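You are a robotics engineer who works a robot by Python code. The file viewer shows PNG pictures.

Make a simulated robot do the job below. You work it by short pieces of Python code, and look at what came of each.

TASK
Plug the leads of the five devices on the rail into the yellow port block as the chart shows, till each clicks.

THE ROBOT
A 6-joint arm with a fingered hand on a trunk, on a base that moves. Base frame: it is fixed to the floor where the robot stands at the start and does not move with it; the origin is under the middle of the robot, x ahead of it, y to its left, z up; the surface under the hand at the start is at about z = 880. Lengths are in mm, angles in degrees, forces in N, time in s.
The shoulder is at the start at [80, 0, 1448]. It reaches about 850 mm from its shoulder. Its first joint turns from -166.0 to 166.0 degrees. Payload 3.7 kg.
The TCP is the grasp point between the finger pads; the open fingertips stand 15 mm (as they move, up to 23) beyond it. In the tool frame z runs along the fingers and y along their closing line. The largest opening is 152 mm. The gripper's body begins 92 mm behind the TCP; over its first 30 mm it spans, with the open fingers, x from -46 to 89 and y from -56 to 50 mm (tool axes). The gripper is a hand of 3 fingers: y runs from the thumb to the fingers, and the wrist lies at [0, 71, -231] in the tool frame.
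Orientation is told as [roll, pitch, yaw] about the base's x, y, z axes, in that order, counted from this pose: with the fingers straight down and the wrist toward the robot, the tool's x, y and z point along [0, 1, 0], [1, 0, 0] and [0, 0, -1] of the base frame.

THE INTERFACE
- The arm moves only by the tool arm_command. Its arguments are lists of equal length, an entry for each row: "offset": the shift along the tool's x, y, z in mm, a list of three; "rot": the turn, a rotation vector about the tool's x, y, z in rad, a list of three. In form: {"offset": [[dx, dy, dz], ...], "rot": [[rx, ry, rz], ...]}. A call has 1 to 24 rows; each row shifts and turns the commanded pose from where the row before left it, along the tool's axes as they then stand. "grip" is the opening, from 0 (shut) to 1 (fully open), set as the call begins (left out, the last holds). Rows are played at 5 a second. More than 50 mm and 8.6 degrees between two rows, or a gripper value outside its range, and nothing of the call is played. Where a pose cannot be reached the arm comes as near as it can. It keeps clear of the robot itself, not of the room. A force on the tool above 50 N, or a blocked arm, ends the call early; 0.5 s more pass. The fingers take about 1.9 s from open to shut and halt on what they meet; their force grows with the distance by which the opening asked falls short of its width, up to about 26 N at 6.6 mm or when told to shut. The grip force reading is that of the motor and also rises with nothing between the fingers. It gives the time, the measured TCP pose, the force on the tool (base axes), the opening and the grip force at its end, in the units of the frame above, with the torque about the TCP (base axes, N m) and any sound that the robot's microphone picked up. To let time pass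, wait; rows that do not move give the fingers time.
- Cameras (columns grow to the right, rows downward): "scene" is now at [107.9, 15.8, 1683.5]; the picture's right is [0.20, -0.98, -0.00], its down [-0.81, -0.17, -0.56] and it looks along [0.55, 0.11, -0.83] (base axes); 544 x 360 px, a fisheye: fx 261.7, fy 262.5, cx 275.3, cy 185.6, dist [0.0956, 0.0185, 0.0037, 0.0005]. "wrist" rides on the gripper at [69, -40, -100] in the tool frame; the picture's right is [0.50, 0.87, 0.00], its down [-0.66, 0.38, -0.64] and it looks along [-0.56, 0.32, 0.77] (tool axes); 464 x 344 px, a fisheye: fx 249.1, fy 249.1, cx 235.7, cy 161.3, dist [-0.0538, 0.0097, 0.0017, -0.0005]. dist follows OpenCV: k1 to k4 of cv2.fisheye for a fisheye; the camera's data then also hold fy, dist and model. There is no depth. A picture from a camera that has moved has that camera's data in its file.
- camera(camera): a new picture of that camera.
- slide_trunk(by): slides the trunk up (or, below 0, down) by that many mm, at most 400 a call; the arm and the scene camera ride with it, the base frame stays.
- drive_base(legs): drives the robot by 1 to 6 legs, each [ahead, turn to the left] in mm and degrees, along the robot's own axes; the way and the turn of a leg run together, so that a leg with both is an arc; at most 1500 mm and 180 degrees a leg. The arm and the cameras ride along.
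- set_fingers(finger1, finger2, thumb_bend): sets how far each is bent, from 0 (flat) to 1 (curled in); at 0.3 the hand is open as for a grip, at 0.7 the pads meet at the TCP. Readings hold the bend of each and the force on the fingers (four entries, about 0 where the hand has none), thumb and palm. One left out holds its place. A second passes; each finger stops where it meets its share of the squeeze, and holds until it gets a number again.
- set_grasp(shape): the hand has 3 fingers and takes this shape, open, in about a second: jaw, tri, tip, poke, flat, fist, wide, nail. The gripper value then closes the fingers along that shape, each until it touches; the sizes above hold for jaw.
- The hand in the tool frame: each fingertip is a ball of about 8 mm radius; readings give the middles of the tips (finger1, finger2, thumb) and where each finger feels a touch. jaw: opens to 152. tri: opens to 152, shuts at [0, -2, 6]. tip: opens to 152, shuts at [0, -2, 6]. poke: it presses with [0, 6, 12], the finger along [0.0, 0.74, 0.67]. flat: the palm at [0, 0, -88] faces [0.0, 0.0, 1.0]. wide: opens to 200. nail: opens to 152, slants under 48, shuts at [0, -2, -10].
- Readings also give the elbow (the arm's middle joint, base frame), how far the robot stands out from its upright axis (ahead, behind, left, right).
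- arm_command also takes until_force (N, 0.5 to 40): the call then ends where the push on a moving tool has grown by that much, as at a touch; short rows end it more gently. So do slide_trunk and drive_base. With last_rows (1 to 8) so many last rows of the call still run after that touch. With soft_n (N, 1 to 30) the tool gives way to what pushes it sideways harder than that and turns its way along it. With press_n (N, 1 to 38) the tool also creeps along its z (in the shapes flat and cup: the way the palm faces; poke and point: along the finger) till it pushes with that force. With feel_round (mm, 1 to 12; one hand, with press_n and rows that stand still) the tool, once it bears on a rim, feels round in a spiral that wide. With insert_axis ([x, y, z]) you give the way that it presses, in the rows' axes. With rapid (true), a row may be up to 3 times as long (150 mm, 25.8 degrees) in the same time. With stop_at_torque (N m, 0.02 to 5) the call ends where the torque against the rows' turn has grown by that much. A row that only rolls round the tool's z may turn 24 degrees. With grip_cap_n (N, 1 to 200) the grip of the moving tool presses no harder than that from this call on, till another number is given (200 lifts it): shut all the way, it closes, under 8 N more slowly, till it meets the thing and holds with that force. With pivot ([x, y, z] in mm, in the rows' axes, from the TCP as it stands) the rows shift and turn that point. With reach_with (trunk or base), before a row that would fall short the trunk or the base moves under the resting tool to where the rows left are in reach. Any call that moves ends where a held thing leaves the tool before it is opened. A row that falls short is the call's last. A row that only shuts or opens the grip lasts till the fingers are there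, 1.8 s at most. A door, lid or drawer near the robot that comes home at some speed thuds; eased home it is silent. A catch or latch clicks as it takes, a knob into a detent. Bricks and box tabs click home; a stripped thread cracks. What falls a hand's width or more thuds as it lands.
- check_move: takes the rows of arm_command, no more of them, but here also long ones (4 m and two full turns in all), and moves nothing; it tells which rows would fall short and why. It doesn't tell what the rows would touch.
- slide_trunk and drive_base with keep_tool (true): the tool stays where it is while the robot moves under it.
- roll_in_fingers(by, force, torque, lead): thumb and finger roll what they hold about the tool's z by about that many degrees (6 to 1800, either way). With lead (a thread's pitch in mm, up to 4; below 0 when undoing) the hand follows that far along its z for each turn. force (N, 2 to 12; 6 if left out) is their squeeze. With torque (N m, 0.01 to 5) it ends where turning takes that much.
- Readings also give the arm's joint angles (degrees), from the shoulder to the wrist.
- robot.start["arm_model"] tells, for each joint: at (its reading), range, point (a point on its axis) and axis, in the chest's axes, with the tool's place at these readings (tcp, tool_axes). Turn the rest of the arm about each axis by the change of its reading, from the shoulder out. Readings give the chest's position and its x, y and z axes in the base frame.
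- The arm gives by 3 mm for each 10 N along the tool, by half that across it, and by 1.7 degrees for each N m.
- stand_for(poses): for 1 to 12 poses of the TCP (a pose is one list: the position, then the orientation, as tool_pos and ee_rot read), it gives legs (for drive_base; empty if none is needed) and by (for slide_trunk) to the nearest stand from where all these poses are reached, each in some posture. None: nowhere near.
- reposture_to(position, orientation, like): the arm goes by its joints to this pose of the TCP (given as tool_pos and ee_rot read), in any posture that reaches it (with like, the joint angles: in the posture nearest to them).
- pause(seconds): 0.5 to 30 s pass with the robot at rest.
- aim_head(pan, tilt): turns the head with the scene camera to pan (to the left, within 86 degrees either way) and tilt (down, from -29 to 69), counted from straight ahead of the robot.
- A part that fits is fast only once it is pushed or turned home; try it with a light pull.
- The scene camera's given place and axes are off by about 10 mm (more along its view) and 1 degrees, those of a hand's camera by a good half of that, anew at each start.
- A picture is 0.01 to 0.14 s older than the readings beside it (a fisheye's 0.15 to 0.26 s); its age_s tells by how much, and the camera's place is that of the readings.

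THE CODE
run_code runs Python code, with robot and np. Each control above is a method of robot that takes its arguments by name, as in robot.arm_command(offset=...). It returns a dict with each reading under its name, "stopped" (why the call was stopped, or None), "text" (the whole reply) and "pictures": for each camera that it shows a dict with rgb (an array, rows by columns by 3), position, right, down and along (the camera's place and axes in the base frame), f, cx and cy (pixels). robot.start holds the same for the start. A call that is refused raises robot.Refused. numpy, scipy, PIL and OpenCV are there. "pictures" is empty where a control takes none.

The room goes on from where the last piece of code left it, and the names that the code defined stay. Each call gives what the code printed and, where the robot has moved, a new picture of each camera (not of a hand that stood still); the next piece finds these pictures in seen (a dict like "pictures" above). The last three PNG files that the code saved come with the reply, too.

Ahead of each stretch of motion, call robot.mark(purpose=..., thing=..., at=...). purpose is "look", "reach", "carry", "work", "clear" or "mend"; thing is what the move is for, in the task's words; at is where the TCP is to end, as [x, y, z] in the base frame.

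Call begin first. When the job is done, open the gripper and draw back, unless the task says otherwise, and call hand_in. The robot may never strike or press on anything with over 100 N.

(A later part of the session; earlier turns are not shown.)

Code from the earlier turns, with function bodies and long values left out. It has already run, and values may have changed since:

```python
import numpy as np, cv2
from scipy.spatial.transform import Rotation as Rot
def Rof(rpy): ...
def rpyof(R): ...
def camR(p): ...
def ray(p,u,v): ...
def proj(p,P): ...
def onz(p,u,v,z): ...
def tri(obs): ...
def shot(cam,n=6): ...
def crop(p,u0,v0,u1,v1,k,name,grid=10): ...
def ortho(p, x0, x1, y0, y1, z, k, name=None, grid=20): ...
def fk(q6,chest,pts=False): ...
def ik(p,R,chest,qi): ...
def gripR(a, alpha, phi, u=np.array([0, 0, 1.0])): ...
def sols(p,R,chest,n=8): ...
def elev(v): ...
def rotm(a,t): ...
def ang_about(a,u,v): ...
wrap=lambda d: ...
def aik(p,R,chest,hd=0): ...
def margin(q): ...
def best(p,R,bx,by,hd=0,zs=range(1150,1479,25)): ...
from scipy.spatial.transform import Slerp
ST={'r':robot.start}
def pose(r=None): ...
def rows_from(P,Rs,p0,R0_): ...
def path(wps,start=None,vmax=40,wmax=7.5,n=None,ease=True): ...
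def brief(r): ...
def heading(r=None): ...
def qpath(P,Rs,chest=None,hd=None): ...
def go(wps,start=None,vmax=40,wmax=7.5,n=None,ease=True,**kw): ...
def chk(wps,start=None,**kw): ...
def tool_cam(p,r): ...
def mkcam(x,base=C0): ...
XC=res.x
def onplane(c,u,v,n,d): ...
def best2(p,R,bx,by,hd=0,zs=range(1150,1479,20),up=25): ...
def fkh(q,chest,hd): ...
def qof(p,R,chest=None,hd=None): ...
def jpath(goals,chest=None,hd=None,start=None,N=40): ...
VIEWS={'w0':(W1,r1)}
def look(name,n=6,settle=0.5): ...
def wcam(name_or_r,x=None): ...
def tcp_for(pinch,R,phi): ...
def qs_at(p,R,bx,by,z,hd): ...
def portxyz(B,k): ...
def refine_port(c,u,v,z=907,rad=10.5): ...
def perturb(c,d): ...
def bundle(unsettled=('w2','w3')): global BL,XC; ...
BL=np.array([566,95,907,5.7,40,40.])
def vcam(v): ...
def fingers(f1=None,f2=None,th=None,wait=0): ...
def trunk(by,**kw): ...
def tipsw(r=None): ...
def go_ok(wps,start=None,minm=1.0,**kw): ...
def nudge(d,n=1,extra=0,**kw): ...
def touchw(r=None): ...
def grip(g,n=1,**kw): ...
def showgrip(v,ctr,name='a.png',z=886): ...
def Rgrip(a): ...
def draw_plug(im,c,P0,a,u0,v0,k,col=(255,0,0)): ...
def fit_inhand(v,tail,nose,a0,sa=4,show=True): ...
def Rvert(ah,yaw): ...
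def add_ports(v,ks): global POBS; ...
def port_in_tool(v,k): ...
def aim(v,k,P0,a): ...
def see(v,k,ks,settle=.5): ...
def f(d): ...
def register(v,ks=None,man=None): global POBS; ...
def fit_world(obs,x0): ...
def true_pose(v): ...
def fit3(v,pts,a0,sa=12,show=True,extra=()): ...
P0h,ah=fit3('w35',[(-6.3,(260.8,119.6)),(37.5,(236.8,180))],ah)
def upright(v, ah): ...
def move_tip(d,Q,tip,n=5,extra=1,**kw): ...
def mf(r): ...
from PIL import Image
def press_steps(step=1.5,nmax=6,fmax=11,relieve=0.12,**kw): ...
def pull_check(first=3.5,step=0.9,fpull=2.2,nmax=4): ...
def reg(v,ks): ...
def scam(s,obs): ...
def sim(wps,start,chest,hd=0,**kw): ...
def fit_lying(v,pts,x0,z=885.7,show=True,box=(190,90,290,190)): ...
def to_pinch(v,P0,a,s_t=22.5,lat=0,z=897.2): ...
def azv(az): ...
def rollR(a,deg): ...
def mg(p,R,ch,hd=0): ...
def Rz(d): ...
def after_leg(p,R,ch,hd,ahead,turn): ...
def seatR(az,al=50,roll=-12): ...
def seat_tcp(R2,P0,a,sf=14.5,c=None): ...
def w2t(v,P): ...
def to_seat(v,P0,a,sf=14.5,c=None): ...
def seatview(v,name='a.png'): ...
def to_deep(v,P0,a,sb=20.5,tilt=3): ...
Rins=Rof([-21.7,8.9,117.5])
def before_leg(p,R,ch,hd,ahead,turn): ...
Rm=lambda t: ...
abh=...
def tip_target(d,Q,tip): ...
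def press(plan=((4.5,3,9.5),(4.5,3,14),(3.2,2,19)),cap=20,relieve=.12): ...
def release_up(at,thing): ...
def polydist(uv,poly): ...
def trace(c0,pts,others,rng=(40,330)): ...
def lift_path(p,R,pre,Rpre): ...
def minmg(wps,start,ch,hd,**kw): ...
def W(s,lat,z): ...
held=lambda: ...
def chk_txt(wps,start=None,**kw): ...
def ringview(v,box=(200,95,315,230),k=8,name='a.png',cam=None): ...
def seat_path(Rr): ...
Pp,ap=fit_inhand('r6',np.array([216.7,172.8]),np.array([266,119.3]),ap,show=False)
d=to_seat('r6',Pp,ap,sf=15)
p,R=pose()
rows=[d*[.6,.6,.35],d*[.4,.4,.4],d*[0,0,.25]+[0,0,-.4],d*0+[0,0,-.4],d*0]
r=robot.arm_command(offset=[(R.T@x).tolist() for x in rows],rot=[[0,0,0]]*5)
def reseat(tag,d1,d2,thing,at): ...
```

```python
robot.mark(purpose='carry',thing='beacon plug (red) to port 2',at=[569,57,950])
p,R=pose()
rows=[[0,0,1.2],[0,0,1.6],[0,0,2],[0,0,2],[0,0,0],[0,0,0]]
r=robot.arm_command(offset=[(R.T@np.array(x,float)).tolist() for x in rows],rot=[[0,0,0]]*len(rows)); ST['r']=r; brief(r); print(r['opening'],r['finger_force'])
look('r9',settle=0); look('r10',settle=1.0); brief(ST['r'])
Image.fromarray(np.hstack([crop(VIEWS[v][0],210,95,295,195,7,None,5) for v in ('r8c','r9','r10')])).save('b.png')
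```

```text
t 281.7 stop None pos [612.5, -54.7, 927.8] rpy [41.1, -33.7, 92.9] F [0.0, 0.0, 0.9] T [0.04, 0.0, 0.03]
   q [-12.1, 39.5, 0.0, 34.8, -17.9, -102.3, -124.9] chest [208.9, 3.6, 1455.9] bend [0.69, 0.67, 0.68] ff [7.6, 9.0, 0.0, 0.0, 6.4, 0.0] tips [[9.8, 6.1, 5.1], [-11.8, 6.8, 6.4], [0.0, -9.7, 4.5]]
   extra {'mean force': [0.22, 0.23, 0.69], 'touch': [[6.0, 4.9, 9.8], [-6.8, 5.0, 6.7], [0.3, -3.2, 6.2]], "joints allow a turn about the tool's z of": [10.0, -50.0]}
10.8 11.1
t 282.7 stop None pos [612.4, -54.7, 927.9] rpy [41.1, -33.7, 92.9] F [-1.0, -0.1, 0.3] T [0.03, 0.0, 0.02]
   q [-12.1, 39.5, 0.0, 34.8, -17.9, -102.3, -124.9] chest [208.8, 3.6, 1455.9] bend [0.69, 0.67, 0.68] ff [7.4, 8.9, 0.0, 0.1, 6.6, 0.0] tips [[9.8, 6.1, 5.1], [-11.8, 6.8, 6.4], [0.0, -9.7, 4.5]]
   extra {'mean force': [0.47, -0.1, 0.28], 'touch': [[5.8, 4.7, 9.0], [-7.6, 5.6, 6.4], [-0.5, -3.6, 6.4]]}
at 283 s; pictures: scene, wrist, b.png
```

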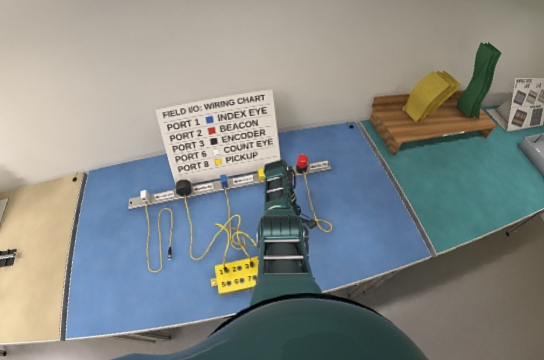

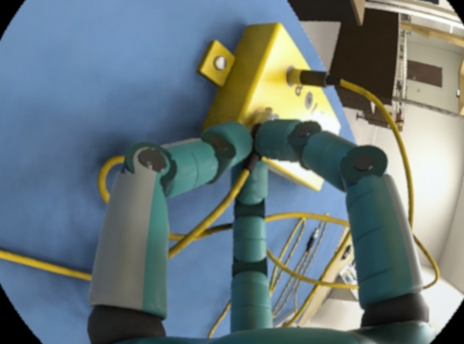

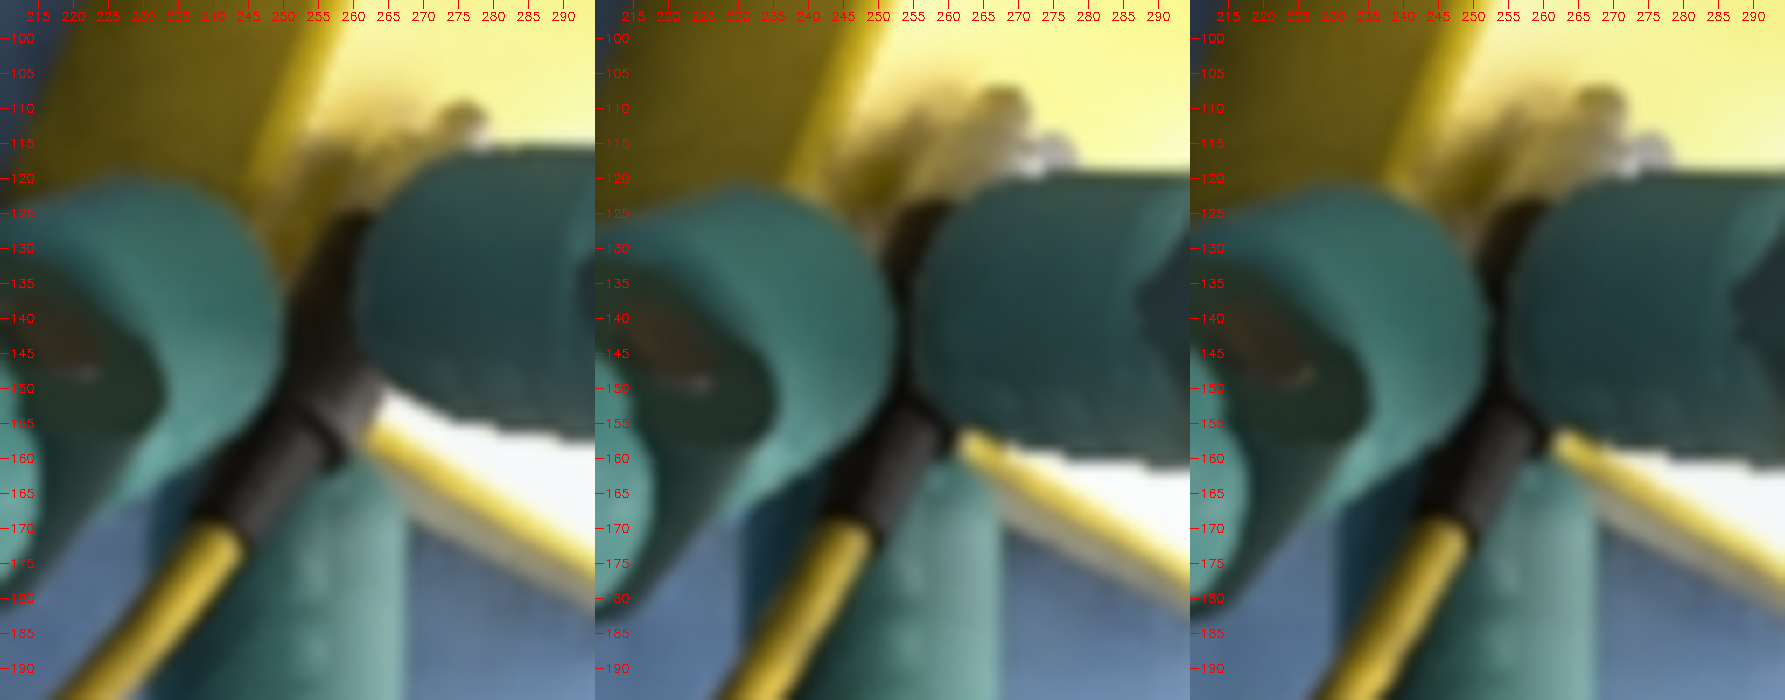

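```python
Prh,arh=fit3('r10',[(37.5,np.array([246.0,170.3])),(27.5,np.array([252.3,154.0])),(-6.3,np.array([267.5,111.3]))],ah,sa=12)
tipr=Prh+9*arh; P2=portxyz(BL,2)
R1=Rz(0)@Rins; aw=R1@arh; ax=np.cross(aw,[0,0,-1.]); R1=Rot.from_rotvec(ax/np.linalg.norm(ax)*np.arcsin(np.linalg.norm(ax))).as_matrix()@R1
print(rpyof(R1)); f2=R1@[-45,26,-32]; th=R1@[0,-52,-32]; print('knuckles',f2,th,np.degrees(np.arctan2(f2[1],f2[0])),np.degrees(np.arctan2(th[1],th[0])))
tp=P2-R1@tipr; print(P2,tp)
p,R=pose(); ch=np.array(ST['r']['chest position']); hd=heading()
leg=[-60,24]; pre,Rpre,c2=before_leg(np.r_[tp[:2],1100],R1,ch,hd,*leg); print(pre,c2,np.linalg.norm((P2-c2)[:2]))
sl=Slerp([0,1],Rot.from_matrix([R,Rpre])); Rm=lambda t:sl(t).as_matrix()
wps=[(p+[2,-3,10],R),(p+[6,-22,30],Rm(.3)),(p+[4,-50,75],Rm(.7)),(pre,Rpre)]
sim(wps,(p,R),ch,hd); chk_txt(wps+[(pre-[0,0,165],Rpre)]);
```

```text
nut front [ 9.37  5.73 29.22] axis [0.42 0.13 0.9 ] alpha 64.1 dev [ 1.84 -3.07] sd [0.46 0.41 0.52 0.93 0.96] 
res [ 0.13 -0.69 -0.76  0.63 -0.   -0.15  0.2   1.55  0.97 -0.33 -0.63  0.96  0.15 -0.26] 
tips at [np.float64(21.5), np.float64(29.2), np.float64(28.1)] dist [np.float64(11.0), np.float64(10.7), np.float64(12.1)] tip [13.13  6.86 37.32]
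[-24.9    7.21 117.05]
knuckles [ 9.88 40.77 44.33] [  9.81 -48.83  35.32] 76.37294086390739 -78.64311674163064
[572.3   58.5  910.16] [569.76  55.11 950.09]
[ 610.35 -127.19 1100.  ] [ 149.73   11.27 1455.9 ] 425.20057302571087
   [615. -58. 939.] [ -12.   38.   42.  -19. -107. -127.] 8
   [616. -63. 946.] [ -11.   32.   56.  -20. -111. -127.] 4
   [618. -69. 951.] [ -11.   27.   69.  -22. -113. -127.] 2
   [618. -74. 955.] [ -11.   23.   80.  -24. -113. -125.] 2
   [618. -80. 962.] [ -12.   19.   90.  -26. -113. -124.] 2
   [618. -86. 970.] [ -12.   15.   98.  -28. -112. -123.] 3
   [618. -93. 980.] [ -12.   12.  106.  -30. -110. -121.] 5
   [617. -99. 991.] [ -13.    8.  113.  -32. -108. -119.] 7
   [ 616. -106. 1006.] [ -13.    5.  120.  -35. -105. -117.] 10
   [ 615. -113. 1029.] [ -14.    2.  127.  -37. -104. -115.] 11
   [ 613. -119. 1060.] [ -15.    1.  134.  -41. -103. -115.] 12
   [ 611. -125. 1087.] [ -16.    0.  139.  -43. -103. -115.] 8
   [ 610. -127. 1100.] [ -16.    0.  142.  -45. -103. -115.] 5
every row is in reach
at 283 s; pictures: scene, wrist, a.png
```

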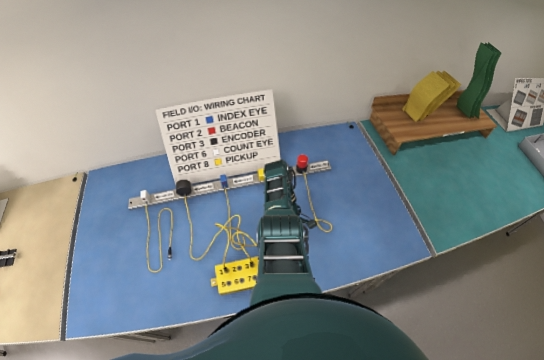

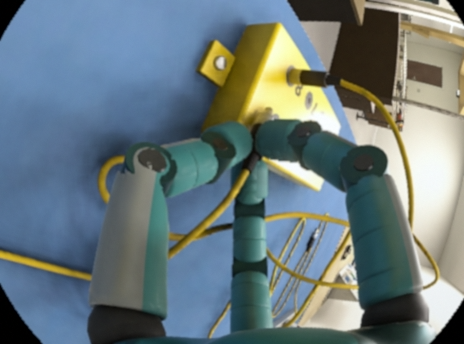

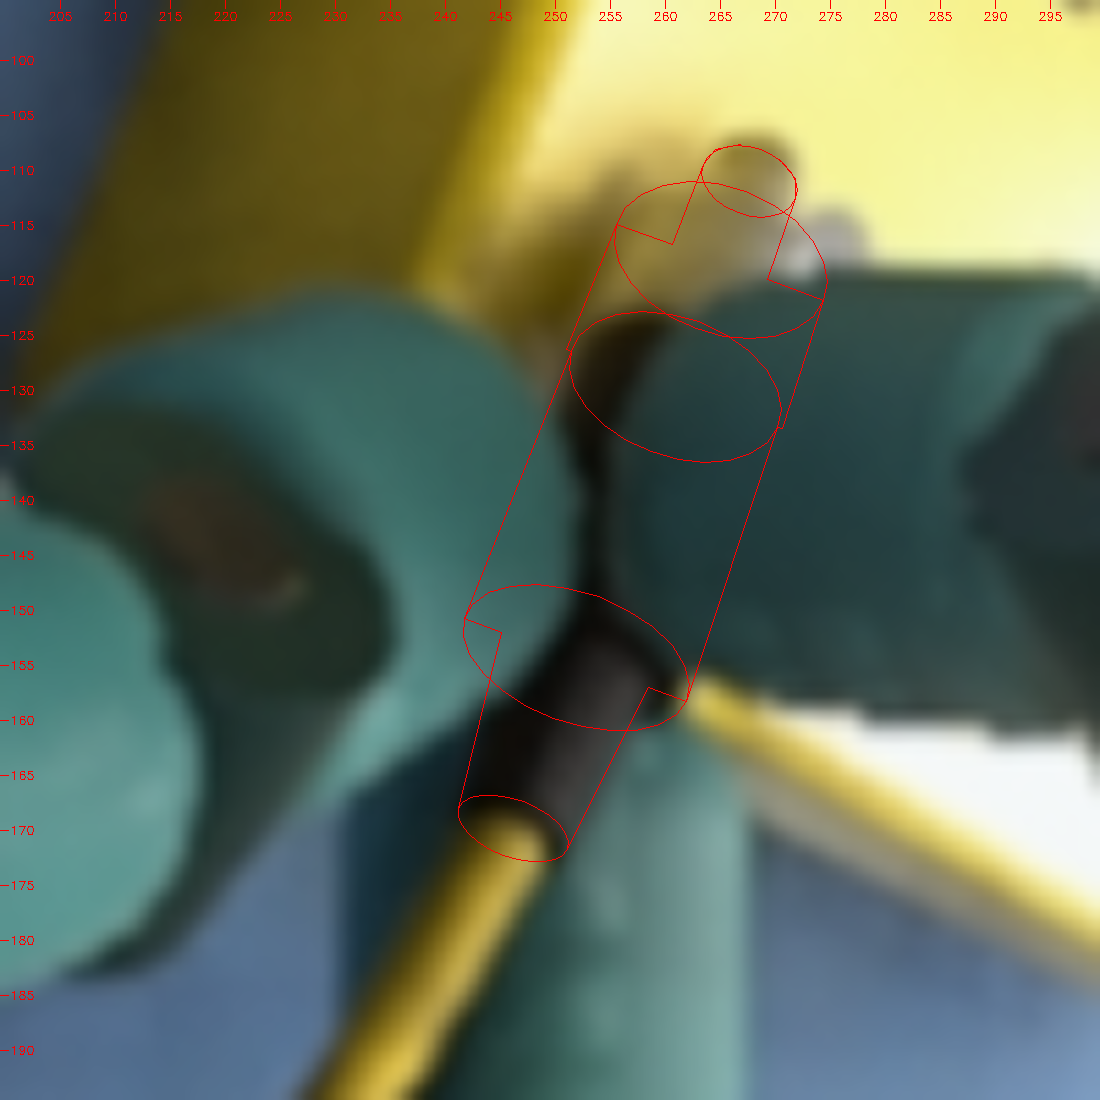

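```python
c=mkcam(XC)
def on_x(u,v,x): d=ray(c,u,v); return c['position']+d*(x-c['position'][0])/d[0]
for nm,(u,v) in dict(dip=(218,142),pip=(149,160),base=(128,318),pip_out=(128,152),dip_out=(203,131),tipin=(252.5,140),tipout=(230,121)).items():
    print(nm,[np.round(on_x(u,v,x),1) for x in (5,10.5)])
crop(VIEWS['r10'][0],70,100,420,344,4,'a.png',10);
```

```text
dip [array([  5. , -21. ,  -9.5]), array([ 10.5, -23.3, -17.9])]
pip [array([  5. , -45.9, -37.7]), array([ 10.5, -46. , -43.4])]
base [array([  5. , -39.6, -89.6]), array([ 10.5, -40.3, -90.5])]
pip_out [array([  5. , -53.8, -38.3]), array([ 10.5, -53.1, -44. ])]
dip_out [array([  5. , -28.8,  -6.6]), array([ 10.5, -30.5, -15.3])]
tipin [array([ 5. , -1.8,  6.2]), array([10.5, -5.9, -3.7])]
tipout [array([  5. , -15.4,  13.8]), array([ 10.5, -18.3,   3.2])]
at 283 s; pictures: a.png
```

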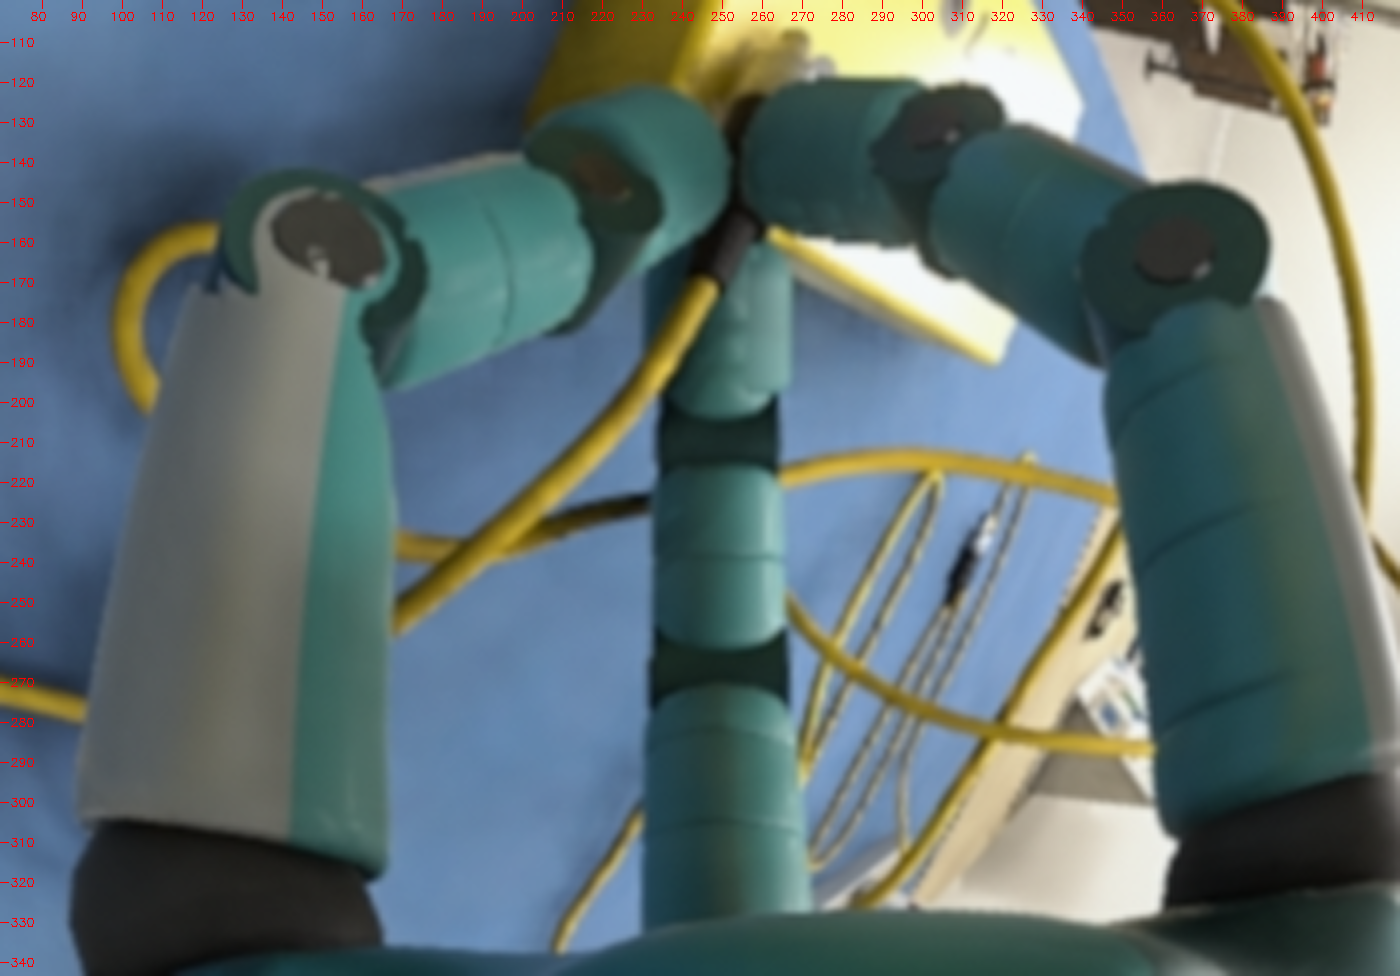

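```python
def hand_pts(p,R,rt=12):
    out=[]
    for th in (30,150,270):
        e=np.array([np.cos(np.radians(th)),np.sin(np.radians(th)),0]); K=[e*rt+[0,0,5],e*(rt+11.5)+[0,0,-14],e*46+[0,0,-41],e*40+[0,0,-92]]
        out.append(np.concatenate([np.linspace(K[i],K[i+1],12) for i in range(3)])@R.T+p)
    return out
def dense(P,n=6): P=np.array(P,float); return np.concatenate([np.linspace(P[i],P[i+1],n) for i in range(len(P)-1)])
def plug_clear(H,k):
    P=portxyz(BL,k); zs=np.linspace(0,52,27); rad=np.where(zs<=27.5,6,np.where(zs<=37.5,4,2)); X=P+zs[:,None]*[0,0,1]
    return min((np.linalg.norm(h[:,None]-X[None],axis=2)-rad-8.7).min() for h in H)
def cab_clear(H,C): return min((np.linalg.norm(h[:,None]-C[None],axis=2)-2-8.7).min() for h in H)
CB=dense([(568,98,962),(571,96,975),(578,90,991),(593,76,1026),(610,66,1055),(637,79,1073)]); CK=dense([(577,19,962),(583,20,972),(595,22,977),(620,25,975)]); CY=dense([(540,-26,962),(542,-27,980),(557,-24,1005),(577,-19,1027),(591,-12,1046),(622,19,1050),(619,35,1057),(615,44,1051),(613,44,1030)])
for yaw in range(-70,80,10):
    Rv=Rz(yaw)@R1; t=P2-Rv@Prh; H=hand_pts(t,Rv)
    print(yaw,'plugs',[round(plug_clear(H,k),1) for k in (1,3,8)],'leads',[round(cab_clear(H,C),1) for C in (CB,CK,CY)],qs_at(t,Rv,*c2,hd+24))
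```

```text
-70 plugs [np.float64(1.0), np.float64(19.3), np.float64(59.3)] leads [np.float64(-8.0), np.float64(28.7), np.float64(31.6)] (array([ -24.,   14.,   86.,  -47., -132.,  -33.]), -17)
-60 plugs [np.float64(7.4), np.float64(16.9), np.float64(52.6)] leads [np.float64(-7.0), np.float64(25.1), np.float64(35.9)] (array([ -25.,   10.,   91.,  -51., -127.,  -42.]), -12)
-50 plugs [np.float64(12.3), np.float64(14.7), np.float64(46.0)] leads [np.float64(-8.4), np.float64(21.1), np.float64(40.2)] (array([ -26.,    6.,   96.,  -53., -120.,  -50.]), -5)
-40 plugs [np.float64(16.8), np.float64(12.8), np.float64(40.6)] leads [np.float64(-8.0), np.float64(16.5), np.float64(37.3)] (array([ -26.,    2.,  101.,  -54., -113.,  -57.]), 2)
-30 plugs [np.float64(18.4), np.float64(10.8), np.float64(37.0)] leads [np.float64(-7.3), np.float64(11.4), np.float64(32.4)] (array([ -25.,   -2.,  106.,  -54., -105.,  -64.]), 10)
-20 plugs [np.float64(15.4), np.float64(5.8), np.float64(36.1)] leads [np.float64(-8.3), np.float64(6.1), np.float64(29.5)] (array([-23.,  -6., 110., -53., -96., -71.]), 19)
-10 plugs [np.float64(12.8), np.float64(0.7), np.float64(37.8)] leads [np.float64(-9.6), np.float64(1.1), np.float64(26.8)] (array([-20.,  -9., 113., -50., -86., -79.]), 29)
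0 plugs [np.float64(11.1), np.float64(-2.8), np.float64(42.0)] leads [np.float64(-6.3), np.float64(-3.4), np.float64(23.3)] (array([-16., -12., 115., -45., -75., -88.]), 32)
10 plugs [np.float64(10.4), np.float64(-2.0), np.float64(47.9)] leads [np.float64(-1.7), np.float64(-7.8), np.float64(19.8)] (array([ -10.,  -14.,  117.,  -38.,  -65., -100.]), 30)
20 plugs [np.float64(11.0), np.float64(2.3), np.float64(51.0)] leads [np.float64(2.8), np.float64(-9.5), np.float64(16.7)] (array([  -4.,  -15.,  118.,  -26.,  -56., -115.]), 29)
30 plugs [np.float64(12.5), np.float64(7.8), np.float64(40.4)] leads [np.float64(7.3), np.float64(-9.2), np.float64(13.3)] (array([   3.,  -15.,  117.,  -11.,  -51., -134.]), 30)
40 plugs [np.float64(14.8), np.float64(13.4), np.float64(29.6)] leads [np.float64(11.6), np.float64(-6.7), np.float64(13.3)] (array([   9.,  -14.,  116.,    5.,  -51., -155.]), 17)
50 plugs [np.float64(16.8), np.float64(11.2), np.float64(20.2)] leads [np.float64(15.8), np.float64(-2.3), np.float64(12.8)] (array([  14.,  -11.,  114.,   20.,  -54., -173.]), -1)
60 plugs [np.float64(17.3), np.float64(6.7), np.float64(14.5)] leads [np.float64(19.5), np.float64(2.9), np.float64(6.1)] (array([ 17.,  -8., 111.,  31., -60., 173.]), -1)
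70 plugs [np.float64(18.0), np.float64(0.9), np.float64(15.3)] leads [np.float64(22.8), np.float64(9.1), np.float64(-4.2)] (array([ 20.,  -4., 108.,  39., -67., 162.]), 10)
at 283 s; pictures: none, as the robot has not moved
```

```python
import inspect
s=shot('scene'); w=shot('wrist')
Image.fromarray(cv2.resize(s['rgb'].astype(np.uint8),None,fx=2.5,fy=2.5,interpolation=cv2.INTER_CUBIC)).save('a.png')
Image.fromarray(cv2.resize(w['rgb'].astype(np.uint8),None,fx=2.5,fy=2.5,interpolation=cv2.INTER_CUBIC)).save('b.png')
print(R1,rpyof(R1),Prh,arh,tipr,tp,leg)
```

```text
[[-0.78 -0.45  0.43]
 [-0.46  0.88  0.09]
 [-0.42 -0.13 -0.9 ]] [-24.9    7.21 117.05] [ 9.37  5.73 29.22] [0.42 0.13 0.9 ] [13.13  6.86 37.32] [569.76  55.11 950.09] [-60, 24]
at 283 s; pictures: a.png, b.png
```

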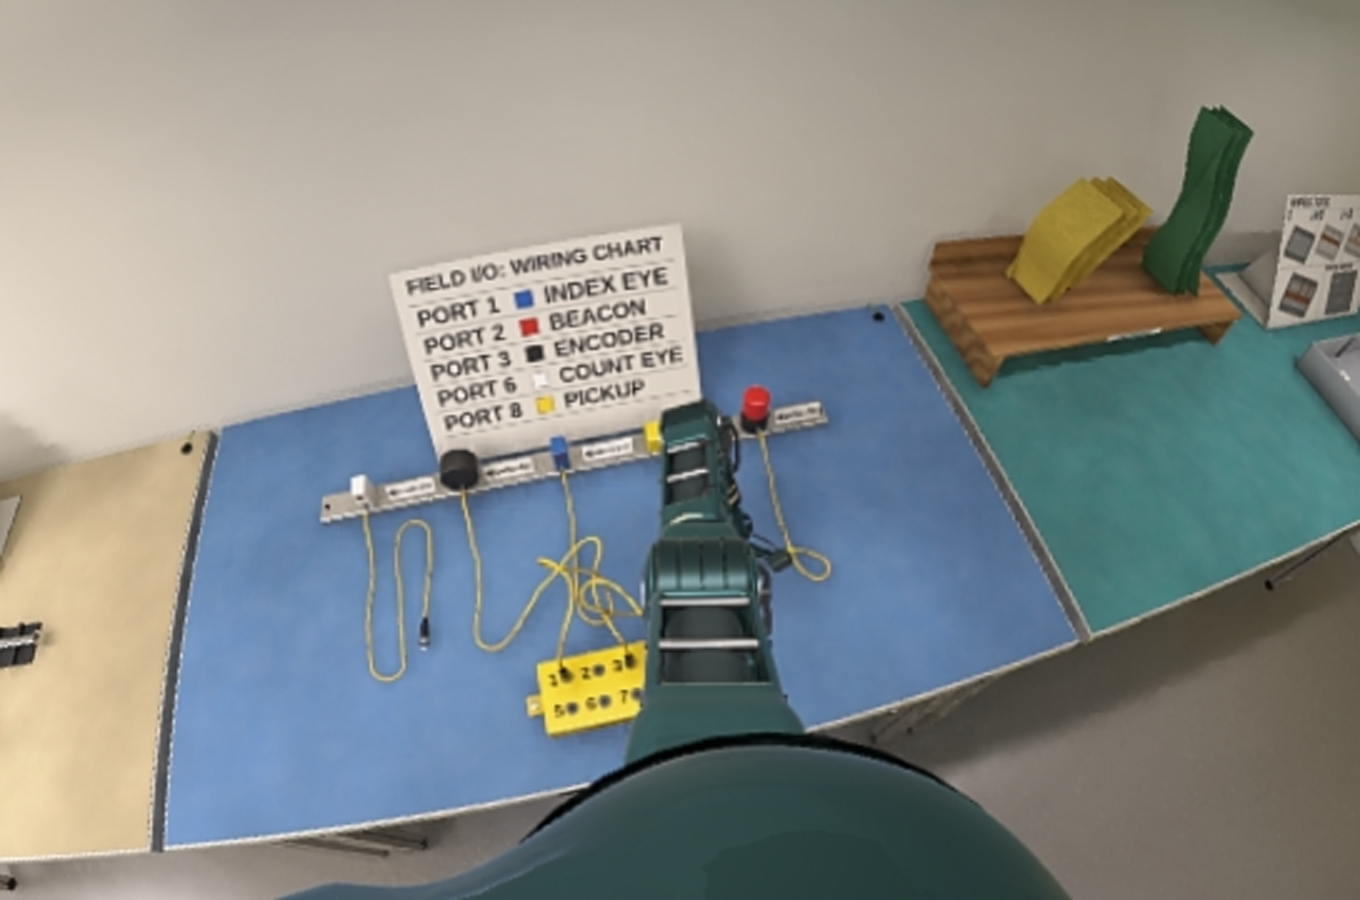

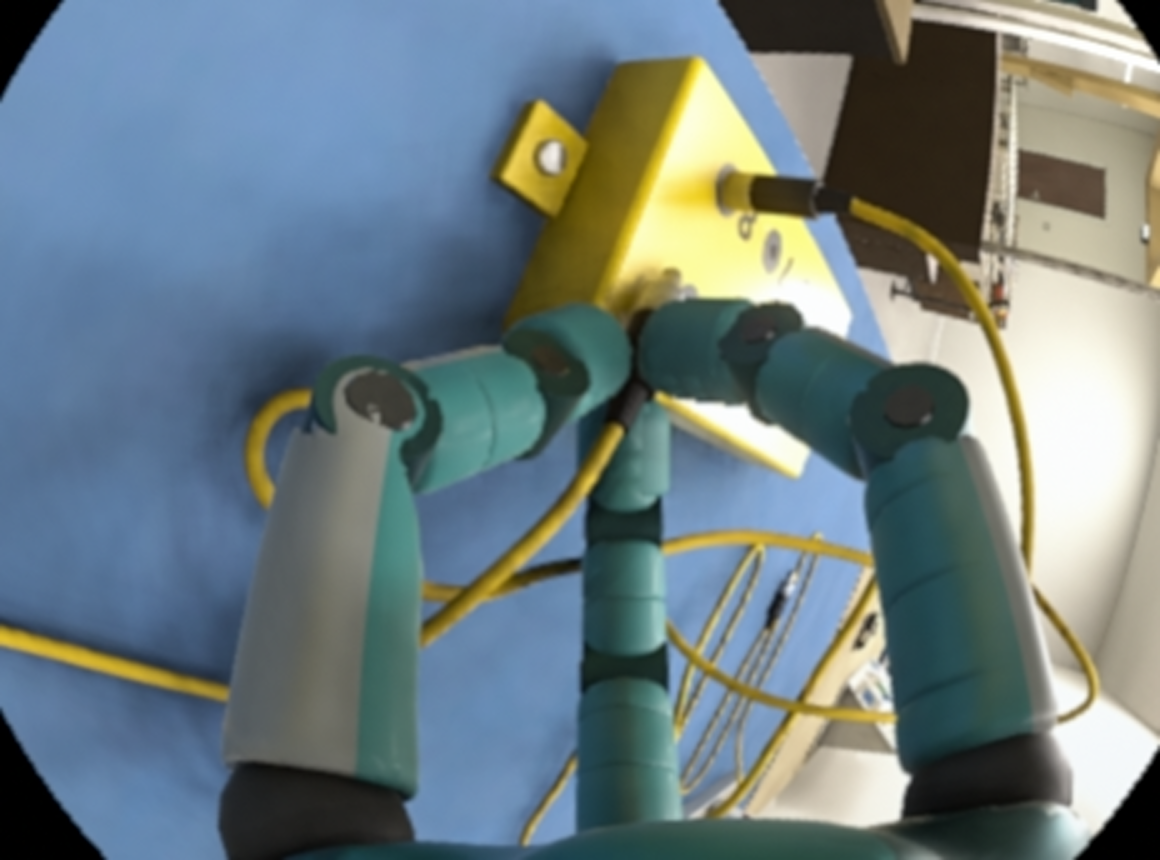

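```python
p,R=pose(); ch=np.array(ST['r']['chest position']); hd=heading()
P2=portxyz(BL,2)
for yo in (-35,-30,-25,30,35,40):
    Ry=Rz(yo)@R1; t=P2-Ry@tipr+[0,0,-9+9]
    ts=P2-Ry@Prh   # seated: nut front at port top
    H=hand_pts(ts,Ry)
    print(yo,np.round(rpyof(Ry)),'plugs',[round(plug_clear(H,k),1) for k in (1,3,8)],'leads',[round(cab_clear(H,C),1) for C in (CB,CK,CY)])
    for lg in ([-60,24],[-60,15],[-80,20],[-90,30],[-40,20],[-100,10]):
        _,_,c2,h2=after_leg(p,R,ch,hd,*lg)
        print('    ',lg,np.round(c2),round(h2),[round(mg(ts+[0,0,dz],Ry,c2,h2)) for dz in (0,50,100,150)], np.round(qof(ts,Ry,c2,h2)) if qof(ts,Ry,c2,h2) is not None else None)
```

```text
-35 [-25.   7.  82.] plugs [np.float64(18.8), np.float64(11.9), np.float64(38.5)] leads [np.float64(-9.0), np.float64(14.0), np.float64(34.6)]
     [-60, 24] [ 150.   11. 1456.] 5 [6, 0, -5, -10] [ -25.   -0.  103.  -54. -109.  -60.]
     [-60, 15] [ 150.   16. 1456.] -4 [5, -1, -6, -11] [ -36.    0.  103.  -55. -110.  -60.]
     [-80, 20] [ 130.   17. 1456.] 1 [8, 2, -4, -8] [ -28.    2.  100.  -54. -107.  -61.]
     [-90, 30] [ 120.   10. 1456.] 11 [9, 3, -2, -7] [ -16.    4.   99.  -54. -106.  -62.]
     [-40, 20] [ 170.   10. 1456.] 1 [3, -3, -8, -12] [ -33.   -3.  106.  -55. -112.  -59.]
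     [-100, 10] [ 112.   28. 1456.] -9 [9, 3, -2, -7] [ -36.    5.   97.  -54. -106.  -61.]
-30 [-25.   7.  87.] plugs [np.float64(18.4), np.float64(10.8), np.float64(37.0)] leads [np.float64(-7.3), np.float64(11.4), np.float64(32.4)]
     [-60, 24] [ 150.   11. 1456.] 5 [10, 4, -2, -7] [ -25.   -2.  106.  -54. -105.  -64.]
     [-60, 15] [ 150.   16. 1456.] -4 [9, 3, -3, -8] [ -35.   -2.  105.  -54. -106.  -63.]
     [-80, 20] [ 130.   17. 1456.] 1 [12, 6, 0, -5] [ -27.    1.  102.  -54. -103.  -65.]
     [-90, 30] [ 120.   10. 1456.] 11 [14, 7, 2, -4] [ -15.    2.  101.  -54. -101.  -66.]
     [-40, 20] [ 170.   10. 1456.] 1 [7, 1, -4, -9] [ -32.   -5.  108.  -54. -108.  -62.]
     [-100, 10] [ 112.   28. 1456.] -9 [13, 7, 1, -4] [ -36.    4.   99.  -54. -102.  -65.]
-25 [-25.   7.  92.] plugs [np.float64(16.9), np.float64(8.4), np.float64(36.2)] leads [np.float64(-8.8), np.float64(8.8), np.float64(30.8)]
     [-60, 24] [ 150.   11. 1456.] 5 [15, 8, 2, -3] [ -24.   -4.  108.  -54. -100.  -67.]
     [-60, 15] [ 150.   16. 1456.] -4 [14, 7, 1, -4] [ -35.   -4.  107.  -54. -101.  -66.]
     [-80, 20] [ 130.   17. 1456.] 1 [16, 10, 4, -2] [-26.  -1. 105. -53. -99. -68.]
     [-90, 30] [ 120.   10. 1456.] 11 [18, 12, 5, 0] [-14.  -0. 103. -53. -97. -69.]
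     [-40, 20] [ 170.   10. 1456.] 1 [12, 6, 0, -6] [ -32.   -7.  110.  -54. -103.  -65.]
     [-100, 10] [ 112.   28. 1456.] -9 [17, 11, 5, -1] [-35.   2. 101. -53. -98. -69.]
30 [-25.   7. 147.] plugs [np.float64(12.5), np.float64(7.8), np.float64(40.4)] leads [np.float64(7.3), np.float64(-9.2), np.float64(13.3)]
     [-60, 24] [ 150.   11. 1456.] 5 [30, 20, 11, 4] [   3.  -15.  117.  -11.  -51. -134.]
     [-60, 15] [ 150.   16. 1456.] -4 [30, 20, 11, 4] [  -9.  -15.  117.  -13.  -52. -132.]
     [-80, 20] [ 130.   17. 1456.] 1 [32, 23, 14, 7] [  -1.  -12.  115.  -11.  -52. -135.]
     [-90, 30] [ 120.   10. 1456.] 11 [34, 24, 16, 9] [  11.  -10.  113.   -9.  -51. -137.]
     [-40, 20] [ 170.   10. 1456.] 1 [27, 17, 8, 0] [  -4.  -18.  120.  -14.  -51. -131.]
     [-100, 10] [ 112.   28. 1456.] -9 [35, 26, 17, 11] [ -12.   -8.  112.  -11.  -52. -134.]
35 [-25.   7. 152.] plugs [np.float64(13.6), np.float64(10.6), np.float64(34.9)] leads [np.float64(9.5), np.float64(-7.7), np.float64(12.7)]
     [-60, 24] [ 150.   11. 1456.] 5 [27, 20, 12, 4] [   6.  -14.  117.   -3.  -50. -145.]
     [-60, 15] [ 150.   16. 1456.] -4 [30, 20, 12, 4] [  -5.  -14.  117.   -5.  -50. -142.]
     [-80, 20] [ 130.   17. 1456.] 1 [28, 23, 15, 8] [   2.  -11.  114.   -3.  -51. -144.]
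     [-90, 30] [ 120.   10. 1456.] 11 [25, 25, 17, 10] [  13.   -9.  112.   -1.  -51. -147.]
     [-40, 20] [ 170.   10. 1456.] 1 [27, 17, 9, 1] [  -0.  -18.  120.   -5.  -50. -142.]
     [-100, 10] [ 112.   28. 1456.] -9 [28, 26, 18, 11] [  -9.   -8.  111.   -4.  -51. -144.]
40 [-25.   7. 157.] plugs [np.float64(14.8), np.float64(13.4), np.float64(29.6)] leads [np.float64(11.6), np.float64(-6.7), np.float64(13.3)]
     [-60, 24] [ 150.   11. 1456.] 5 [17, 18, 12, 5] [   9.  -14.  116.    5.  -51. -155.]
     [-60, 15] [ 150.   16. 1456.] -4 [20, 21, 12, 5] [  -2.  -14.  116.    3.  -50. -152.]
     [-80, 20] [ 130.   17. 1456.] 1 [18, 19, 16, 8] [   4.  -10.  114.    5.  -51. -154.]
     [-90, 30] [ 120.   10. 1456.] 11 [16, 17, 18, 11] [  16.   -8.  112.    6.  -51. -156.]
     [-40, 20] [ 170.   10. 1456.] 1 [19, 18, 9, 2] [   3.  -17.  119.    4.  -50. -153.]
     [-100, 10] [ 112.   28. 1456.] -9 [19, 20, 19, 12] [  -6.   -7.  111.    4.  -51. -153.]
at 283 s; pictures: none, as the robot has not moved
```

```python
Rf=Rz(-29)@R1
ts=P2-Rf@Prh
print('seat TCP',ts,'cam',ts+Rf@np.array([69,-40,-100]),'wrist',ts+Rf@np.array([0,71,-231]),'palm',ts+Rf@np.array([0,0,-92]))
camp=ts+Rf@np.array([69,-40,-100])
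for nm,C in (('blue',CB),('black',CK),('yel',CY)): print(nm,'cam dist',np.linalg.norm(C-camp,axis=1).min().round(), 'palm', np.linalg.norm(C-(ts+Rf@np.array([0,0,-92])),axis=1).min().round())
for lg in ([-100,10],[-110,12],[-90,14],[-120,10]):
  for yo in (-8,-15):
    Rt=Rz(yo)@R1
    top=np.r_[(P2-Rt@Prh)[:2]+[-4,0],1098]
    pre,Rpre,c2=before_leg(top,Rt,ch,hd,*lg)
    sl=Slerp([0,1],Rot.from_matrix([R,Rpre])); Rm=lambda t:sl(t).as_matrix()
    d=pre-p
    wps=[(p+[2,-2,10],R),(p+[12,-10,34],Rm(.25)),(p+d*[.6,.6,.55]+[0,-8,0],Rm(.7)),(pre,Rpre)]
    dn=[(ts+[-2,0,85],Rz(-24)@R1),(ts+[0,0,40],Rf)]
    print(lg,yo,'pre',np.round(pre),np.round(rpyof(Rpre)),'lift mg',round(minmg(wps,(p,R),ch,hd),1),'down mg',round(minmg(dn,(top,Rt),c2,hd+lg[1]),1),np.round(c2))
```

```text
seat TCP [568.44  56.77 941.09] cam [ 462.72   28.4  1007.28] wrist [ 474.53  156.76 1140.05] palm [ 530.08   68.55 1023.88]
blue cam dist 131.0 palm 59.0
black cam dist 123.0 palm 89.0
yel cam dist 100.0 palm 87.0
[-100, 10] -8 pre [ 660.  -48. 1098.] [-25.   7.  99.] lift mg 0.8 down mg 7.7 [ 112.   28. 1456.]
[-100, 10] -15 pre [ 660.  -48. 1098.] [-25.   7.  92.] lift mg -0.1 down mg 5.4 [ 112.   28. 1456.]
[-110, 12] -8 pre [ 668.  -67. 1098.] [-25.   7.  97.] lift mg 0.8 down mg 8.8 [ 102.   29. 1456.]
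[-110, 12] -15 pre [ 667.  -66. 1098.] [-25.   7.  90.] lift mg -0.2 down mg 6.4 [ 102.   29. 1456.]
[-90, 14] -8 pre [ 648.  -72. 1098.] [-25.   7.  95.] lift mg 0.4 down mg 6.9 [ 121.   23. 1456.]
[-90, 14] -15 pre [ 647.  -72. 1098.] [-25.   7.  88.] lift mg -0.6 down mg 4.6 [ 121.   23. 1456.]
[-120, 10] -8 pre [ 678.  -57. 1098.] [-25.   7.  99.] lift mg 1.0 down mg 9.8 [  93.   33. 1456.]
[-120, 10] -15 pre [ 678.  -56. 1098.] [-25.   7.  92.] lift mg 0.0 down mg 7.3 [  93.   33. 1456.]
at 283 s; pictures: none, as the robot has not moved
```

```python
lg=[-110,12]
Rt=Rz(-2)@R1
top=np.r_[(P2-Rt@Prh)[:2]+[-4,0],1098]
pre,Rpre,c2=before_leg(top,Rt,ch,hd,*lg)
sl=Slerp([0,1],Rot.from_matrix([R,Rpre])); Rm=lambda t:sl(t).as_matrix()
d=pre-p
wps=[(p+[2,-2,10],R),(p+[12,-8,34],Rm(.3)),(p+d*[.6,.6,.55]+[0,-6,0],Rm(.8)),(pre,Rpre)]
sim(wps,(p,R),ch,hd)
chk_txt(wps)
dn=[(ts+[-3,0,95],Rz(-22)@R1),(ts+[0,0,45],Rf)]
sim(dn,(top,Rt),c2,hd+lg[1])
# clearance of the plug tip & fingers from the arches along the leg
for t in np.linspace(0,1,7):
    pp,RR,_,_=after_leg(pre,Rpre,ch,hd,lg[0]*t,lg[1]*t); H=hand_pts(pp,RR); tip=pp+RR@tipr
    print(np.round(tip),[round(np.linalg.norm(C-tip,axis=1).min()) for C in (CB,CK,CY)],[round(cab_clear(H,C)) for C in (CB,CK,CY)])
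P_,Rs_,_,_=path(wps,(p,R))
for pp,RR in zip(P_,Rs_):
    H=hand_pts(pp,RR); tip=pp+RR@tipr
    print(np.round(tip),[round(np.linalg.norm(C-tip,axis=1).min()) for C in (CB,CK,CY)],[round(cab_clear(H,C)) for C in (CB,CK,CY)])
```

```text
[615. -57. 939.] [ -12.   38.   42.  -18. -107. -127.] 8
   [618. -59. 947.] [ -12.   32.   56.  -20. -111. -127.] 4
   [620. -61. 953.] [ -12.   27.   70.  -21. -113. -127.] 2
   [623. -62. 959.] [ -13.   23.   80.  -23. -113. -126.] 2
   [626. -63. 966.] [ -14.   20.   90.  -25. -113. -125.] 2
   [629. -65. 975.] [ -15.   16.   98.  -26. -111. -124.] 4
   [633. -66. 983.] [ -16.   13.  105.  -28. -109. -122.] 6
   [636. -67. 994.] [ -17.   10.  111.  -30. -107. -120.] 8
   [ 641.  -68. 1007.] [ -19.    7.  117.  -33. -104. -117.] 11
   [ 646.  -68. 1023.] [ -20.    5.  122.  -35. -102. -114.] 13
   [ 655.  -68. 1053.] [ -23.    4.  128.  -39. -101. -113.] 14
   [ 664.  -67. 1083.] [ -24.    6.  132.  -42. -101. -113.] 14
   [ 668.  -67. 1098.] [ -25.    6.  133.  -44. -101. -114.] 14
every row is in reach
   [ 566.   56. 1094.] [ -26.    6.  132.  -46. -102. -111.] 13
   [ 565.   56. 1080.] [ -28.    6.  129.  -50. -103. -105.] 12
   [ 565.   57. 1057.] [ -30.    6.  123.  -54. -105.  -96.] 10
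   [ 566.   57. 1029.] [ -32.    6.  116.  -56. -106.  -86.] 9
   [ 567.   57. 1001.] [ -32.    5.  110.  -56. -106.  -78.] 9
   [568.  57. 986.] [ -33.    6.  106.  -55. -105.  -74.] 10
[ 671.  -65. 1058.] [144, 132, 94] [124, 139, 73]
[ 656.  -43. 1058.] [118, 113, 68] [105, 124, 59]
[ 640.  -21. 1058.] [92, 97, 42] [85, 112, 42]
[ 623.   -0. 1058.] [68, 87, 17] [64, 104, 30]
[ 605.   20. 1058.] [46, 82, 15] [47, 101, 31]
[ 587.   40. 1058.] [35, 83, 29] [39, 103, 37]
[ 568.   58. 1058.] [40, 93, 49] [45, 112, 50]
[580. -42. 926.] [145, 71, 56] [136, 67, 56]
[584. -44. 931.] [147, 71, 57] [133, 67, 53]
[589. -47. 933.] [149, 73, 60] [131, 67, 48]
[594. -49. 934.] [151, 75, 65] [128, 68, 45]
[600. -51. 939.] [151, 77, 69] [125, 69, 41]
[607. -53. 944.] [152, 80, 74] [120, 71, 39]
[614. -56. 950.] [153, 84, 81] [116, 74, 37]
[622. -58. 958.] [153, 85, 86] [113, 77, 36]
[630. -60. 969.] [152, 86, 88] [111, 83, 36]
[640. -62. 984.] [149, 90, 88] [110, 89, 37]
[ 653.  -63. 1013.] [143, 102, 87] [114, 106, 45]
[ 665.  -64. 1043.] [142, 121, 90] [120, 127, 62]
[ 671.  -65. 1058.] [144, 132, 94] [124, 139, 73]
at 283 s; pictures: scene, wrist
```

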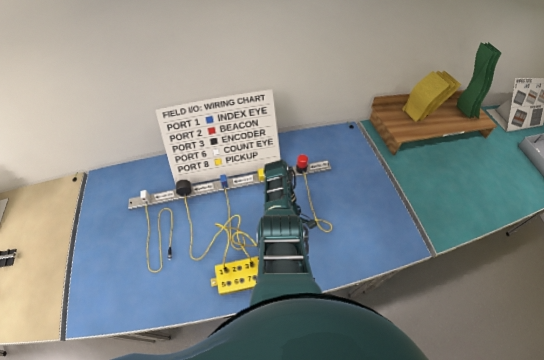

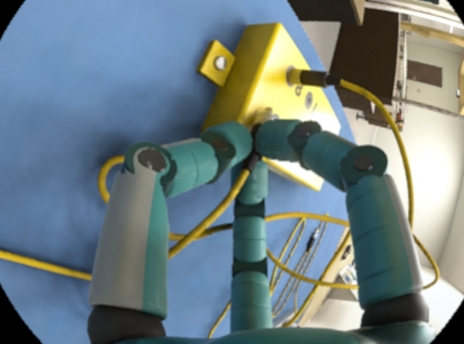

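```python
Rt=Rz(-10)@R1
top=np.r_[(P2-Rt@Prh)[:2]+[-4,0],1108]
pre,Rpre,c2=before_leg(top,Rt,ch,hd,*lg)
sl=Slerp([0,1],Rot.from_matrix([R,Rpre])); Rm=lambda t:sl(t).as_matrix()
d=pre-p
wps=[(p+[2,-2,10],R),(p+[12,-8,30],Rm(.3)),(p+d*[.6,.6,.5]+[0,-6,0],Rm(.8)),(pre,Rpre)]
print(minmg(wps,(p,R),ch,hd))
robot.mark(purpose='carry',thing='beacon plug to port 2',at=[round(float(x),1) for x in ts])
r=go_ok(wps)
print(r['finger forces'],r['opening'])
if held() and not r['stopped']:
    r=robot.drive_base(legs=[lg]); ST['r']=r; brief(r)
    w=look('r_top'); print(ST['r']['text'])
    Image.fromarray(cv2.resize(w['rgb'],None,fx=2.5,fy=2.5,interpolation=cv2.INTER_CUBIC)).save('b.png')
```

```text
1.8397732896904415
t 285.7 stop None pos [668.6, -67.0, 1107.2] rpy [-25.1, 7.3, 94.7] F [0.1, -0.2, 0.2] T [0.01, 0.0, -0.01]
   q [-28.3, 9.3, 0.0, 131.5, -51.4, -107.4, -109.6] chest [208.8, 3.8, 1455.9] bend [0.69, 0.68, 0.68] ff [7.5, 9.4, 0.0, 0.1, 6.6, 0.1] tips [[9.8, 6.1, 5.1], [-11.8, 6.8, 6.4], [0.0, -9.7, 4.5]]
   extra {'touch': [[3.9, 4.1, 8.2], [-6.7, 4.9, 7.6], [0.4, -2.9, 6.0]], "joints allow a turn about the tool's z of": [10.0, -70.0]}
[7.5, 9.4, 0.0, 0.1, 6.6, 0.1] 9.7
t 287.6 stop None pos [565.2, 56.8, 1105.5] rpy [-25.0, 7.2, 106.9] F [1.2, -0.8, -0.5] T [0.04, 0.02, -0.03]
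   q [-28.4, 9.3, 0.0, 131.3, -51.4, -107.3, -109.4] chest [101.0, 29.8, 1455.1] bend [0.69, 0.68, 0.68] ff [7.4, 9.3, 0.1, 0.1, 6.7, 0.1] tips [[9.8, 6.1, 5.1], [-11.8, 6.8, 6.4], [0.0, -9.7, 4.5]]
   extra {'touch': [[5.3, 5.9, 9.3], [-5.8, 4.8, 7.2], [-0.1, -2.5, 5.6]]}
time_s: 288.1
tool_pos: [565.1, 56.8, 1106.6]
ee_rot: [-25.0, 7.2, 107.0]
wrist_force: [1.0, 0.5, -0.2]
mean force: [0.22, 0.07, -0.36]
torque: [0.0, 0.0, -0.01]
opening: 9.7
finger_force: 10.3
shape: jaw
bend: [0.69, 0.68, 0.68]
finger forces: [7.3, 9.3, 0.0, 0.0, 6.5, 0.1]
fingertips: [[9.8, 6.1, 5.1], [-11.8, 6.8, 6.4], [0.0, -9.7, 4.5]]
touch: [[4.7, 5.5, 7.8], [-6.2, 5.1, 6.7], [-0.1, -3.2, 5.9]]
joint angles: [-28.4, 9.3, 0.0, 131.3, -51.4, -107.3, -109.4]
elbow: [262.3, 50.5, 1123.7]
trunk travel left (down, up): [-816.0, 24.0]
robot x, y, heading: [99.4, 29.0, -7.5]
stands out: [483.0, 268.0, 304.0, 304.0]
chest position: [99.7, 29.2, 1455.7]
chest axes: [[0.9919, -0.1274, 0.0004], [0.1274, 0.9919, 0.0001], [-0.0004, 0.0, 1.0]]
head pan, tilt: [11.5, 56.0]
at 288 s; pictures: scene, wrist, b.png
```

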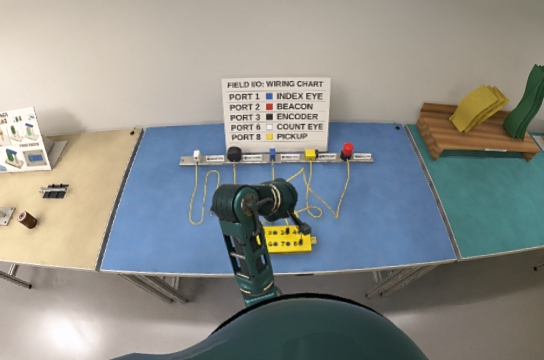

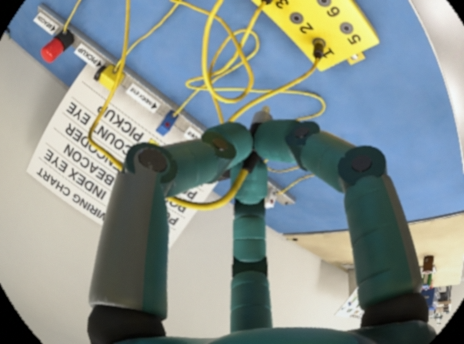

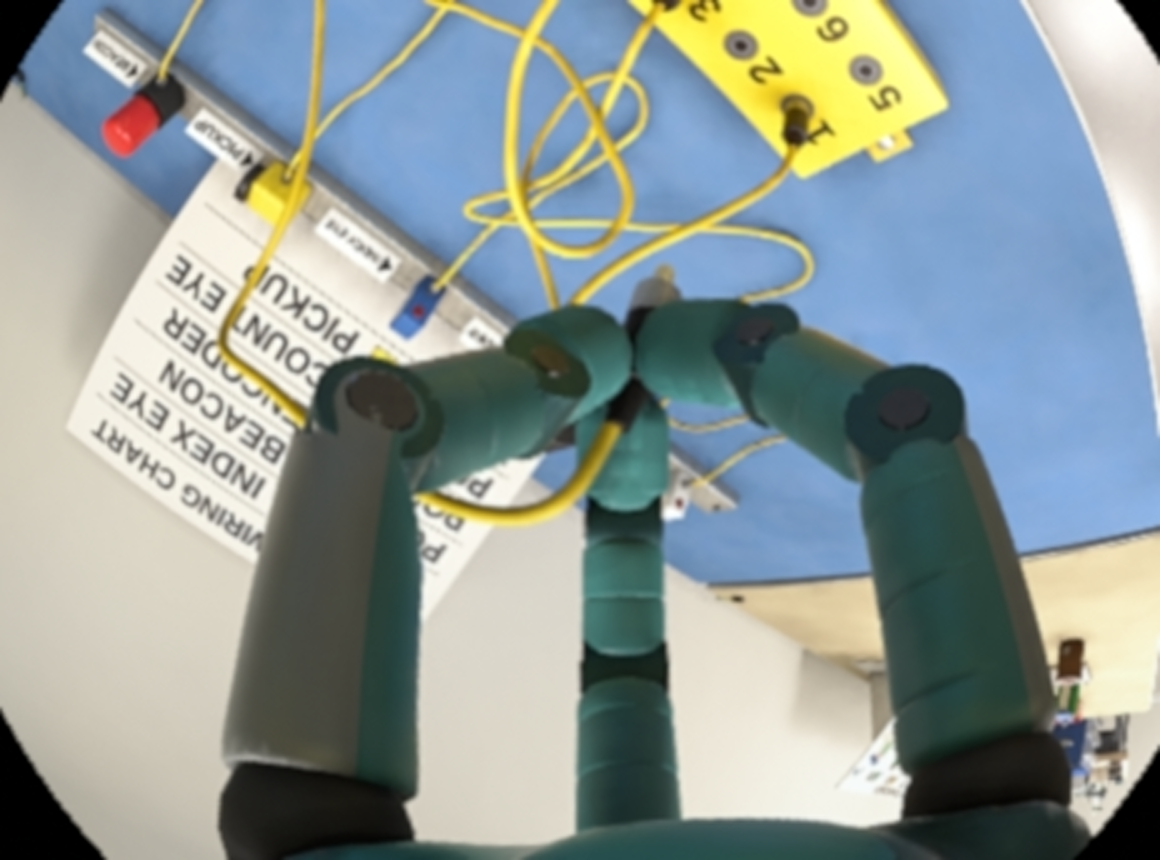

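```python
w=VIEWS['r_top'][0]
crop(w,225,95,290,180,13,'a.png',5)
im=crop(w,225,95,290,180,13,None,5); draw_plug(im,mkcam(XC),Prh,arh,225,95,13); Image.fromarray(im).save('b.png')
c=mkcam(XC); print([proj(c,Prh-s*arh) for s in (37.5,27.5,0,-6.3,-9)])
```

```text
[array([246.09, 169.81]), array([251.77, 154.44]), array([264.94, 118.3 ]), array([267.5, 111.2]), array([268.54, 108.28])]
at 288 s; pictures: a.png, b.png
```

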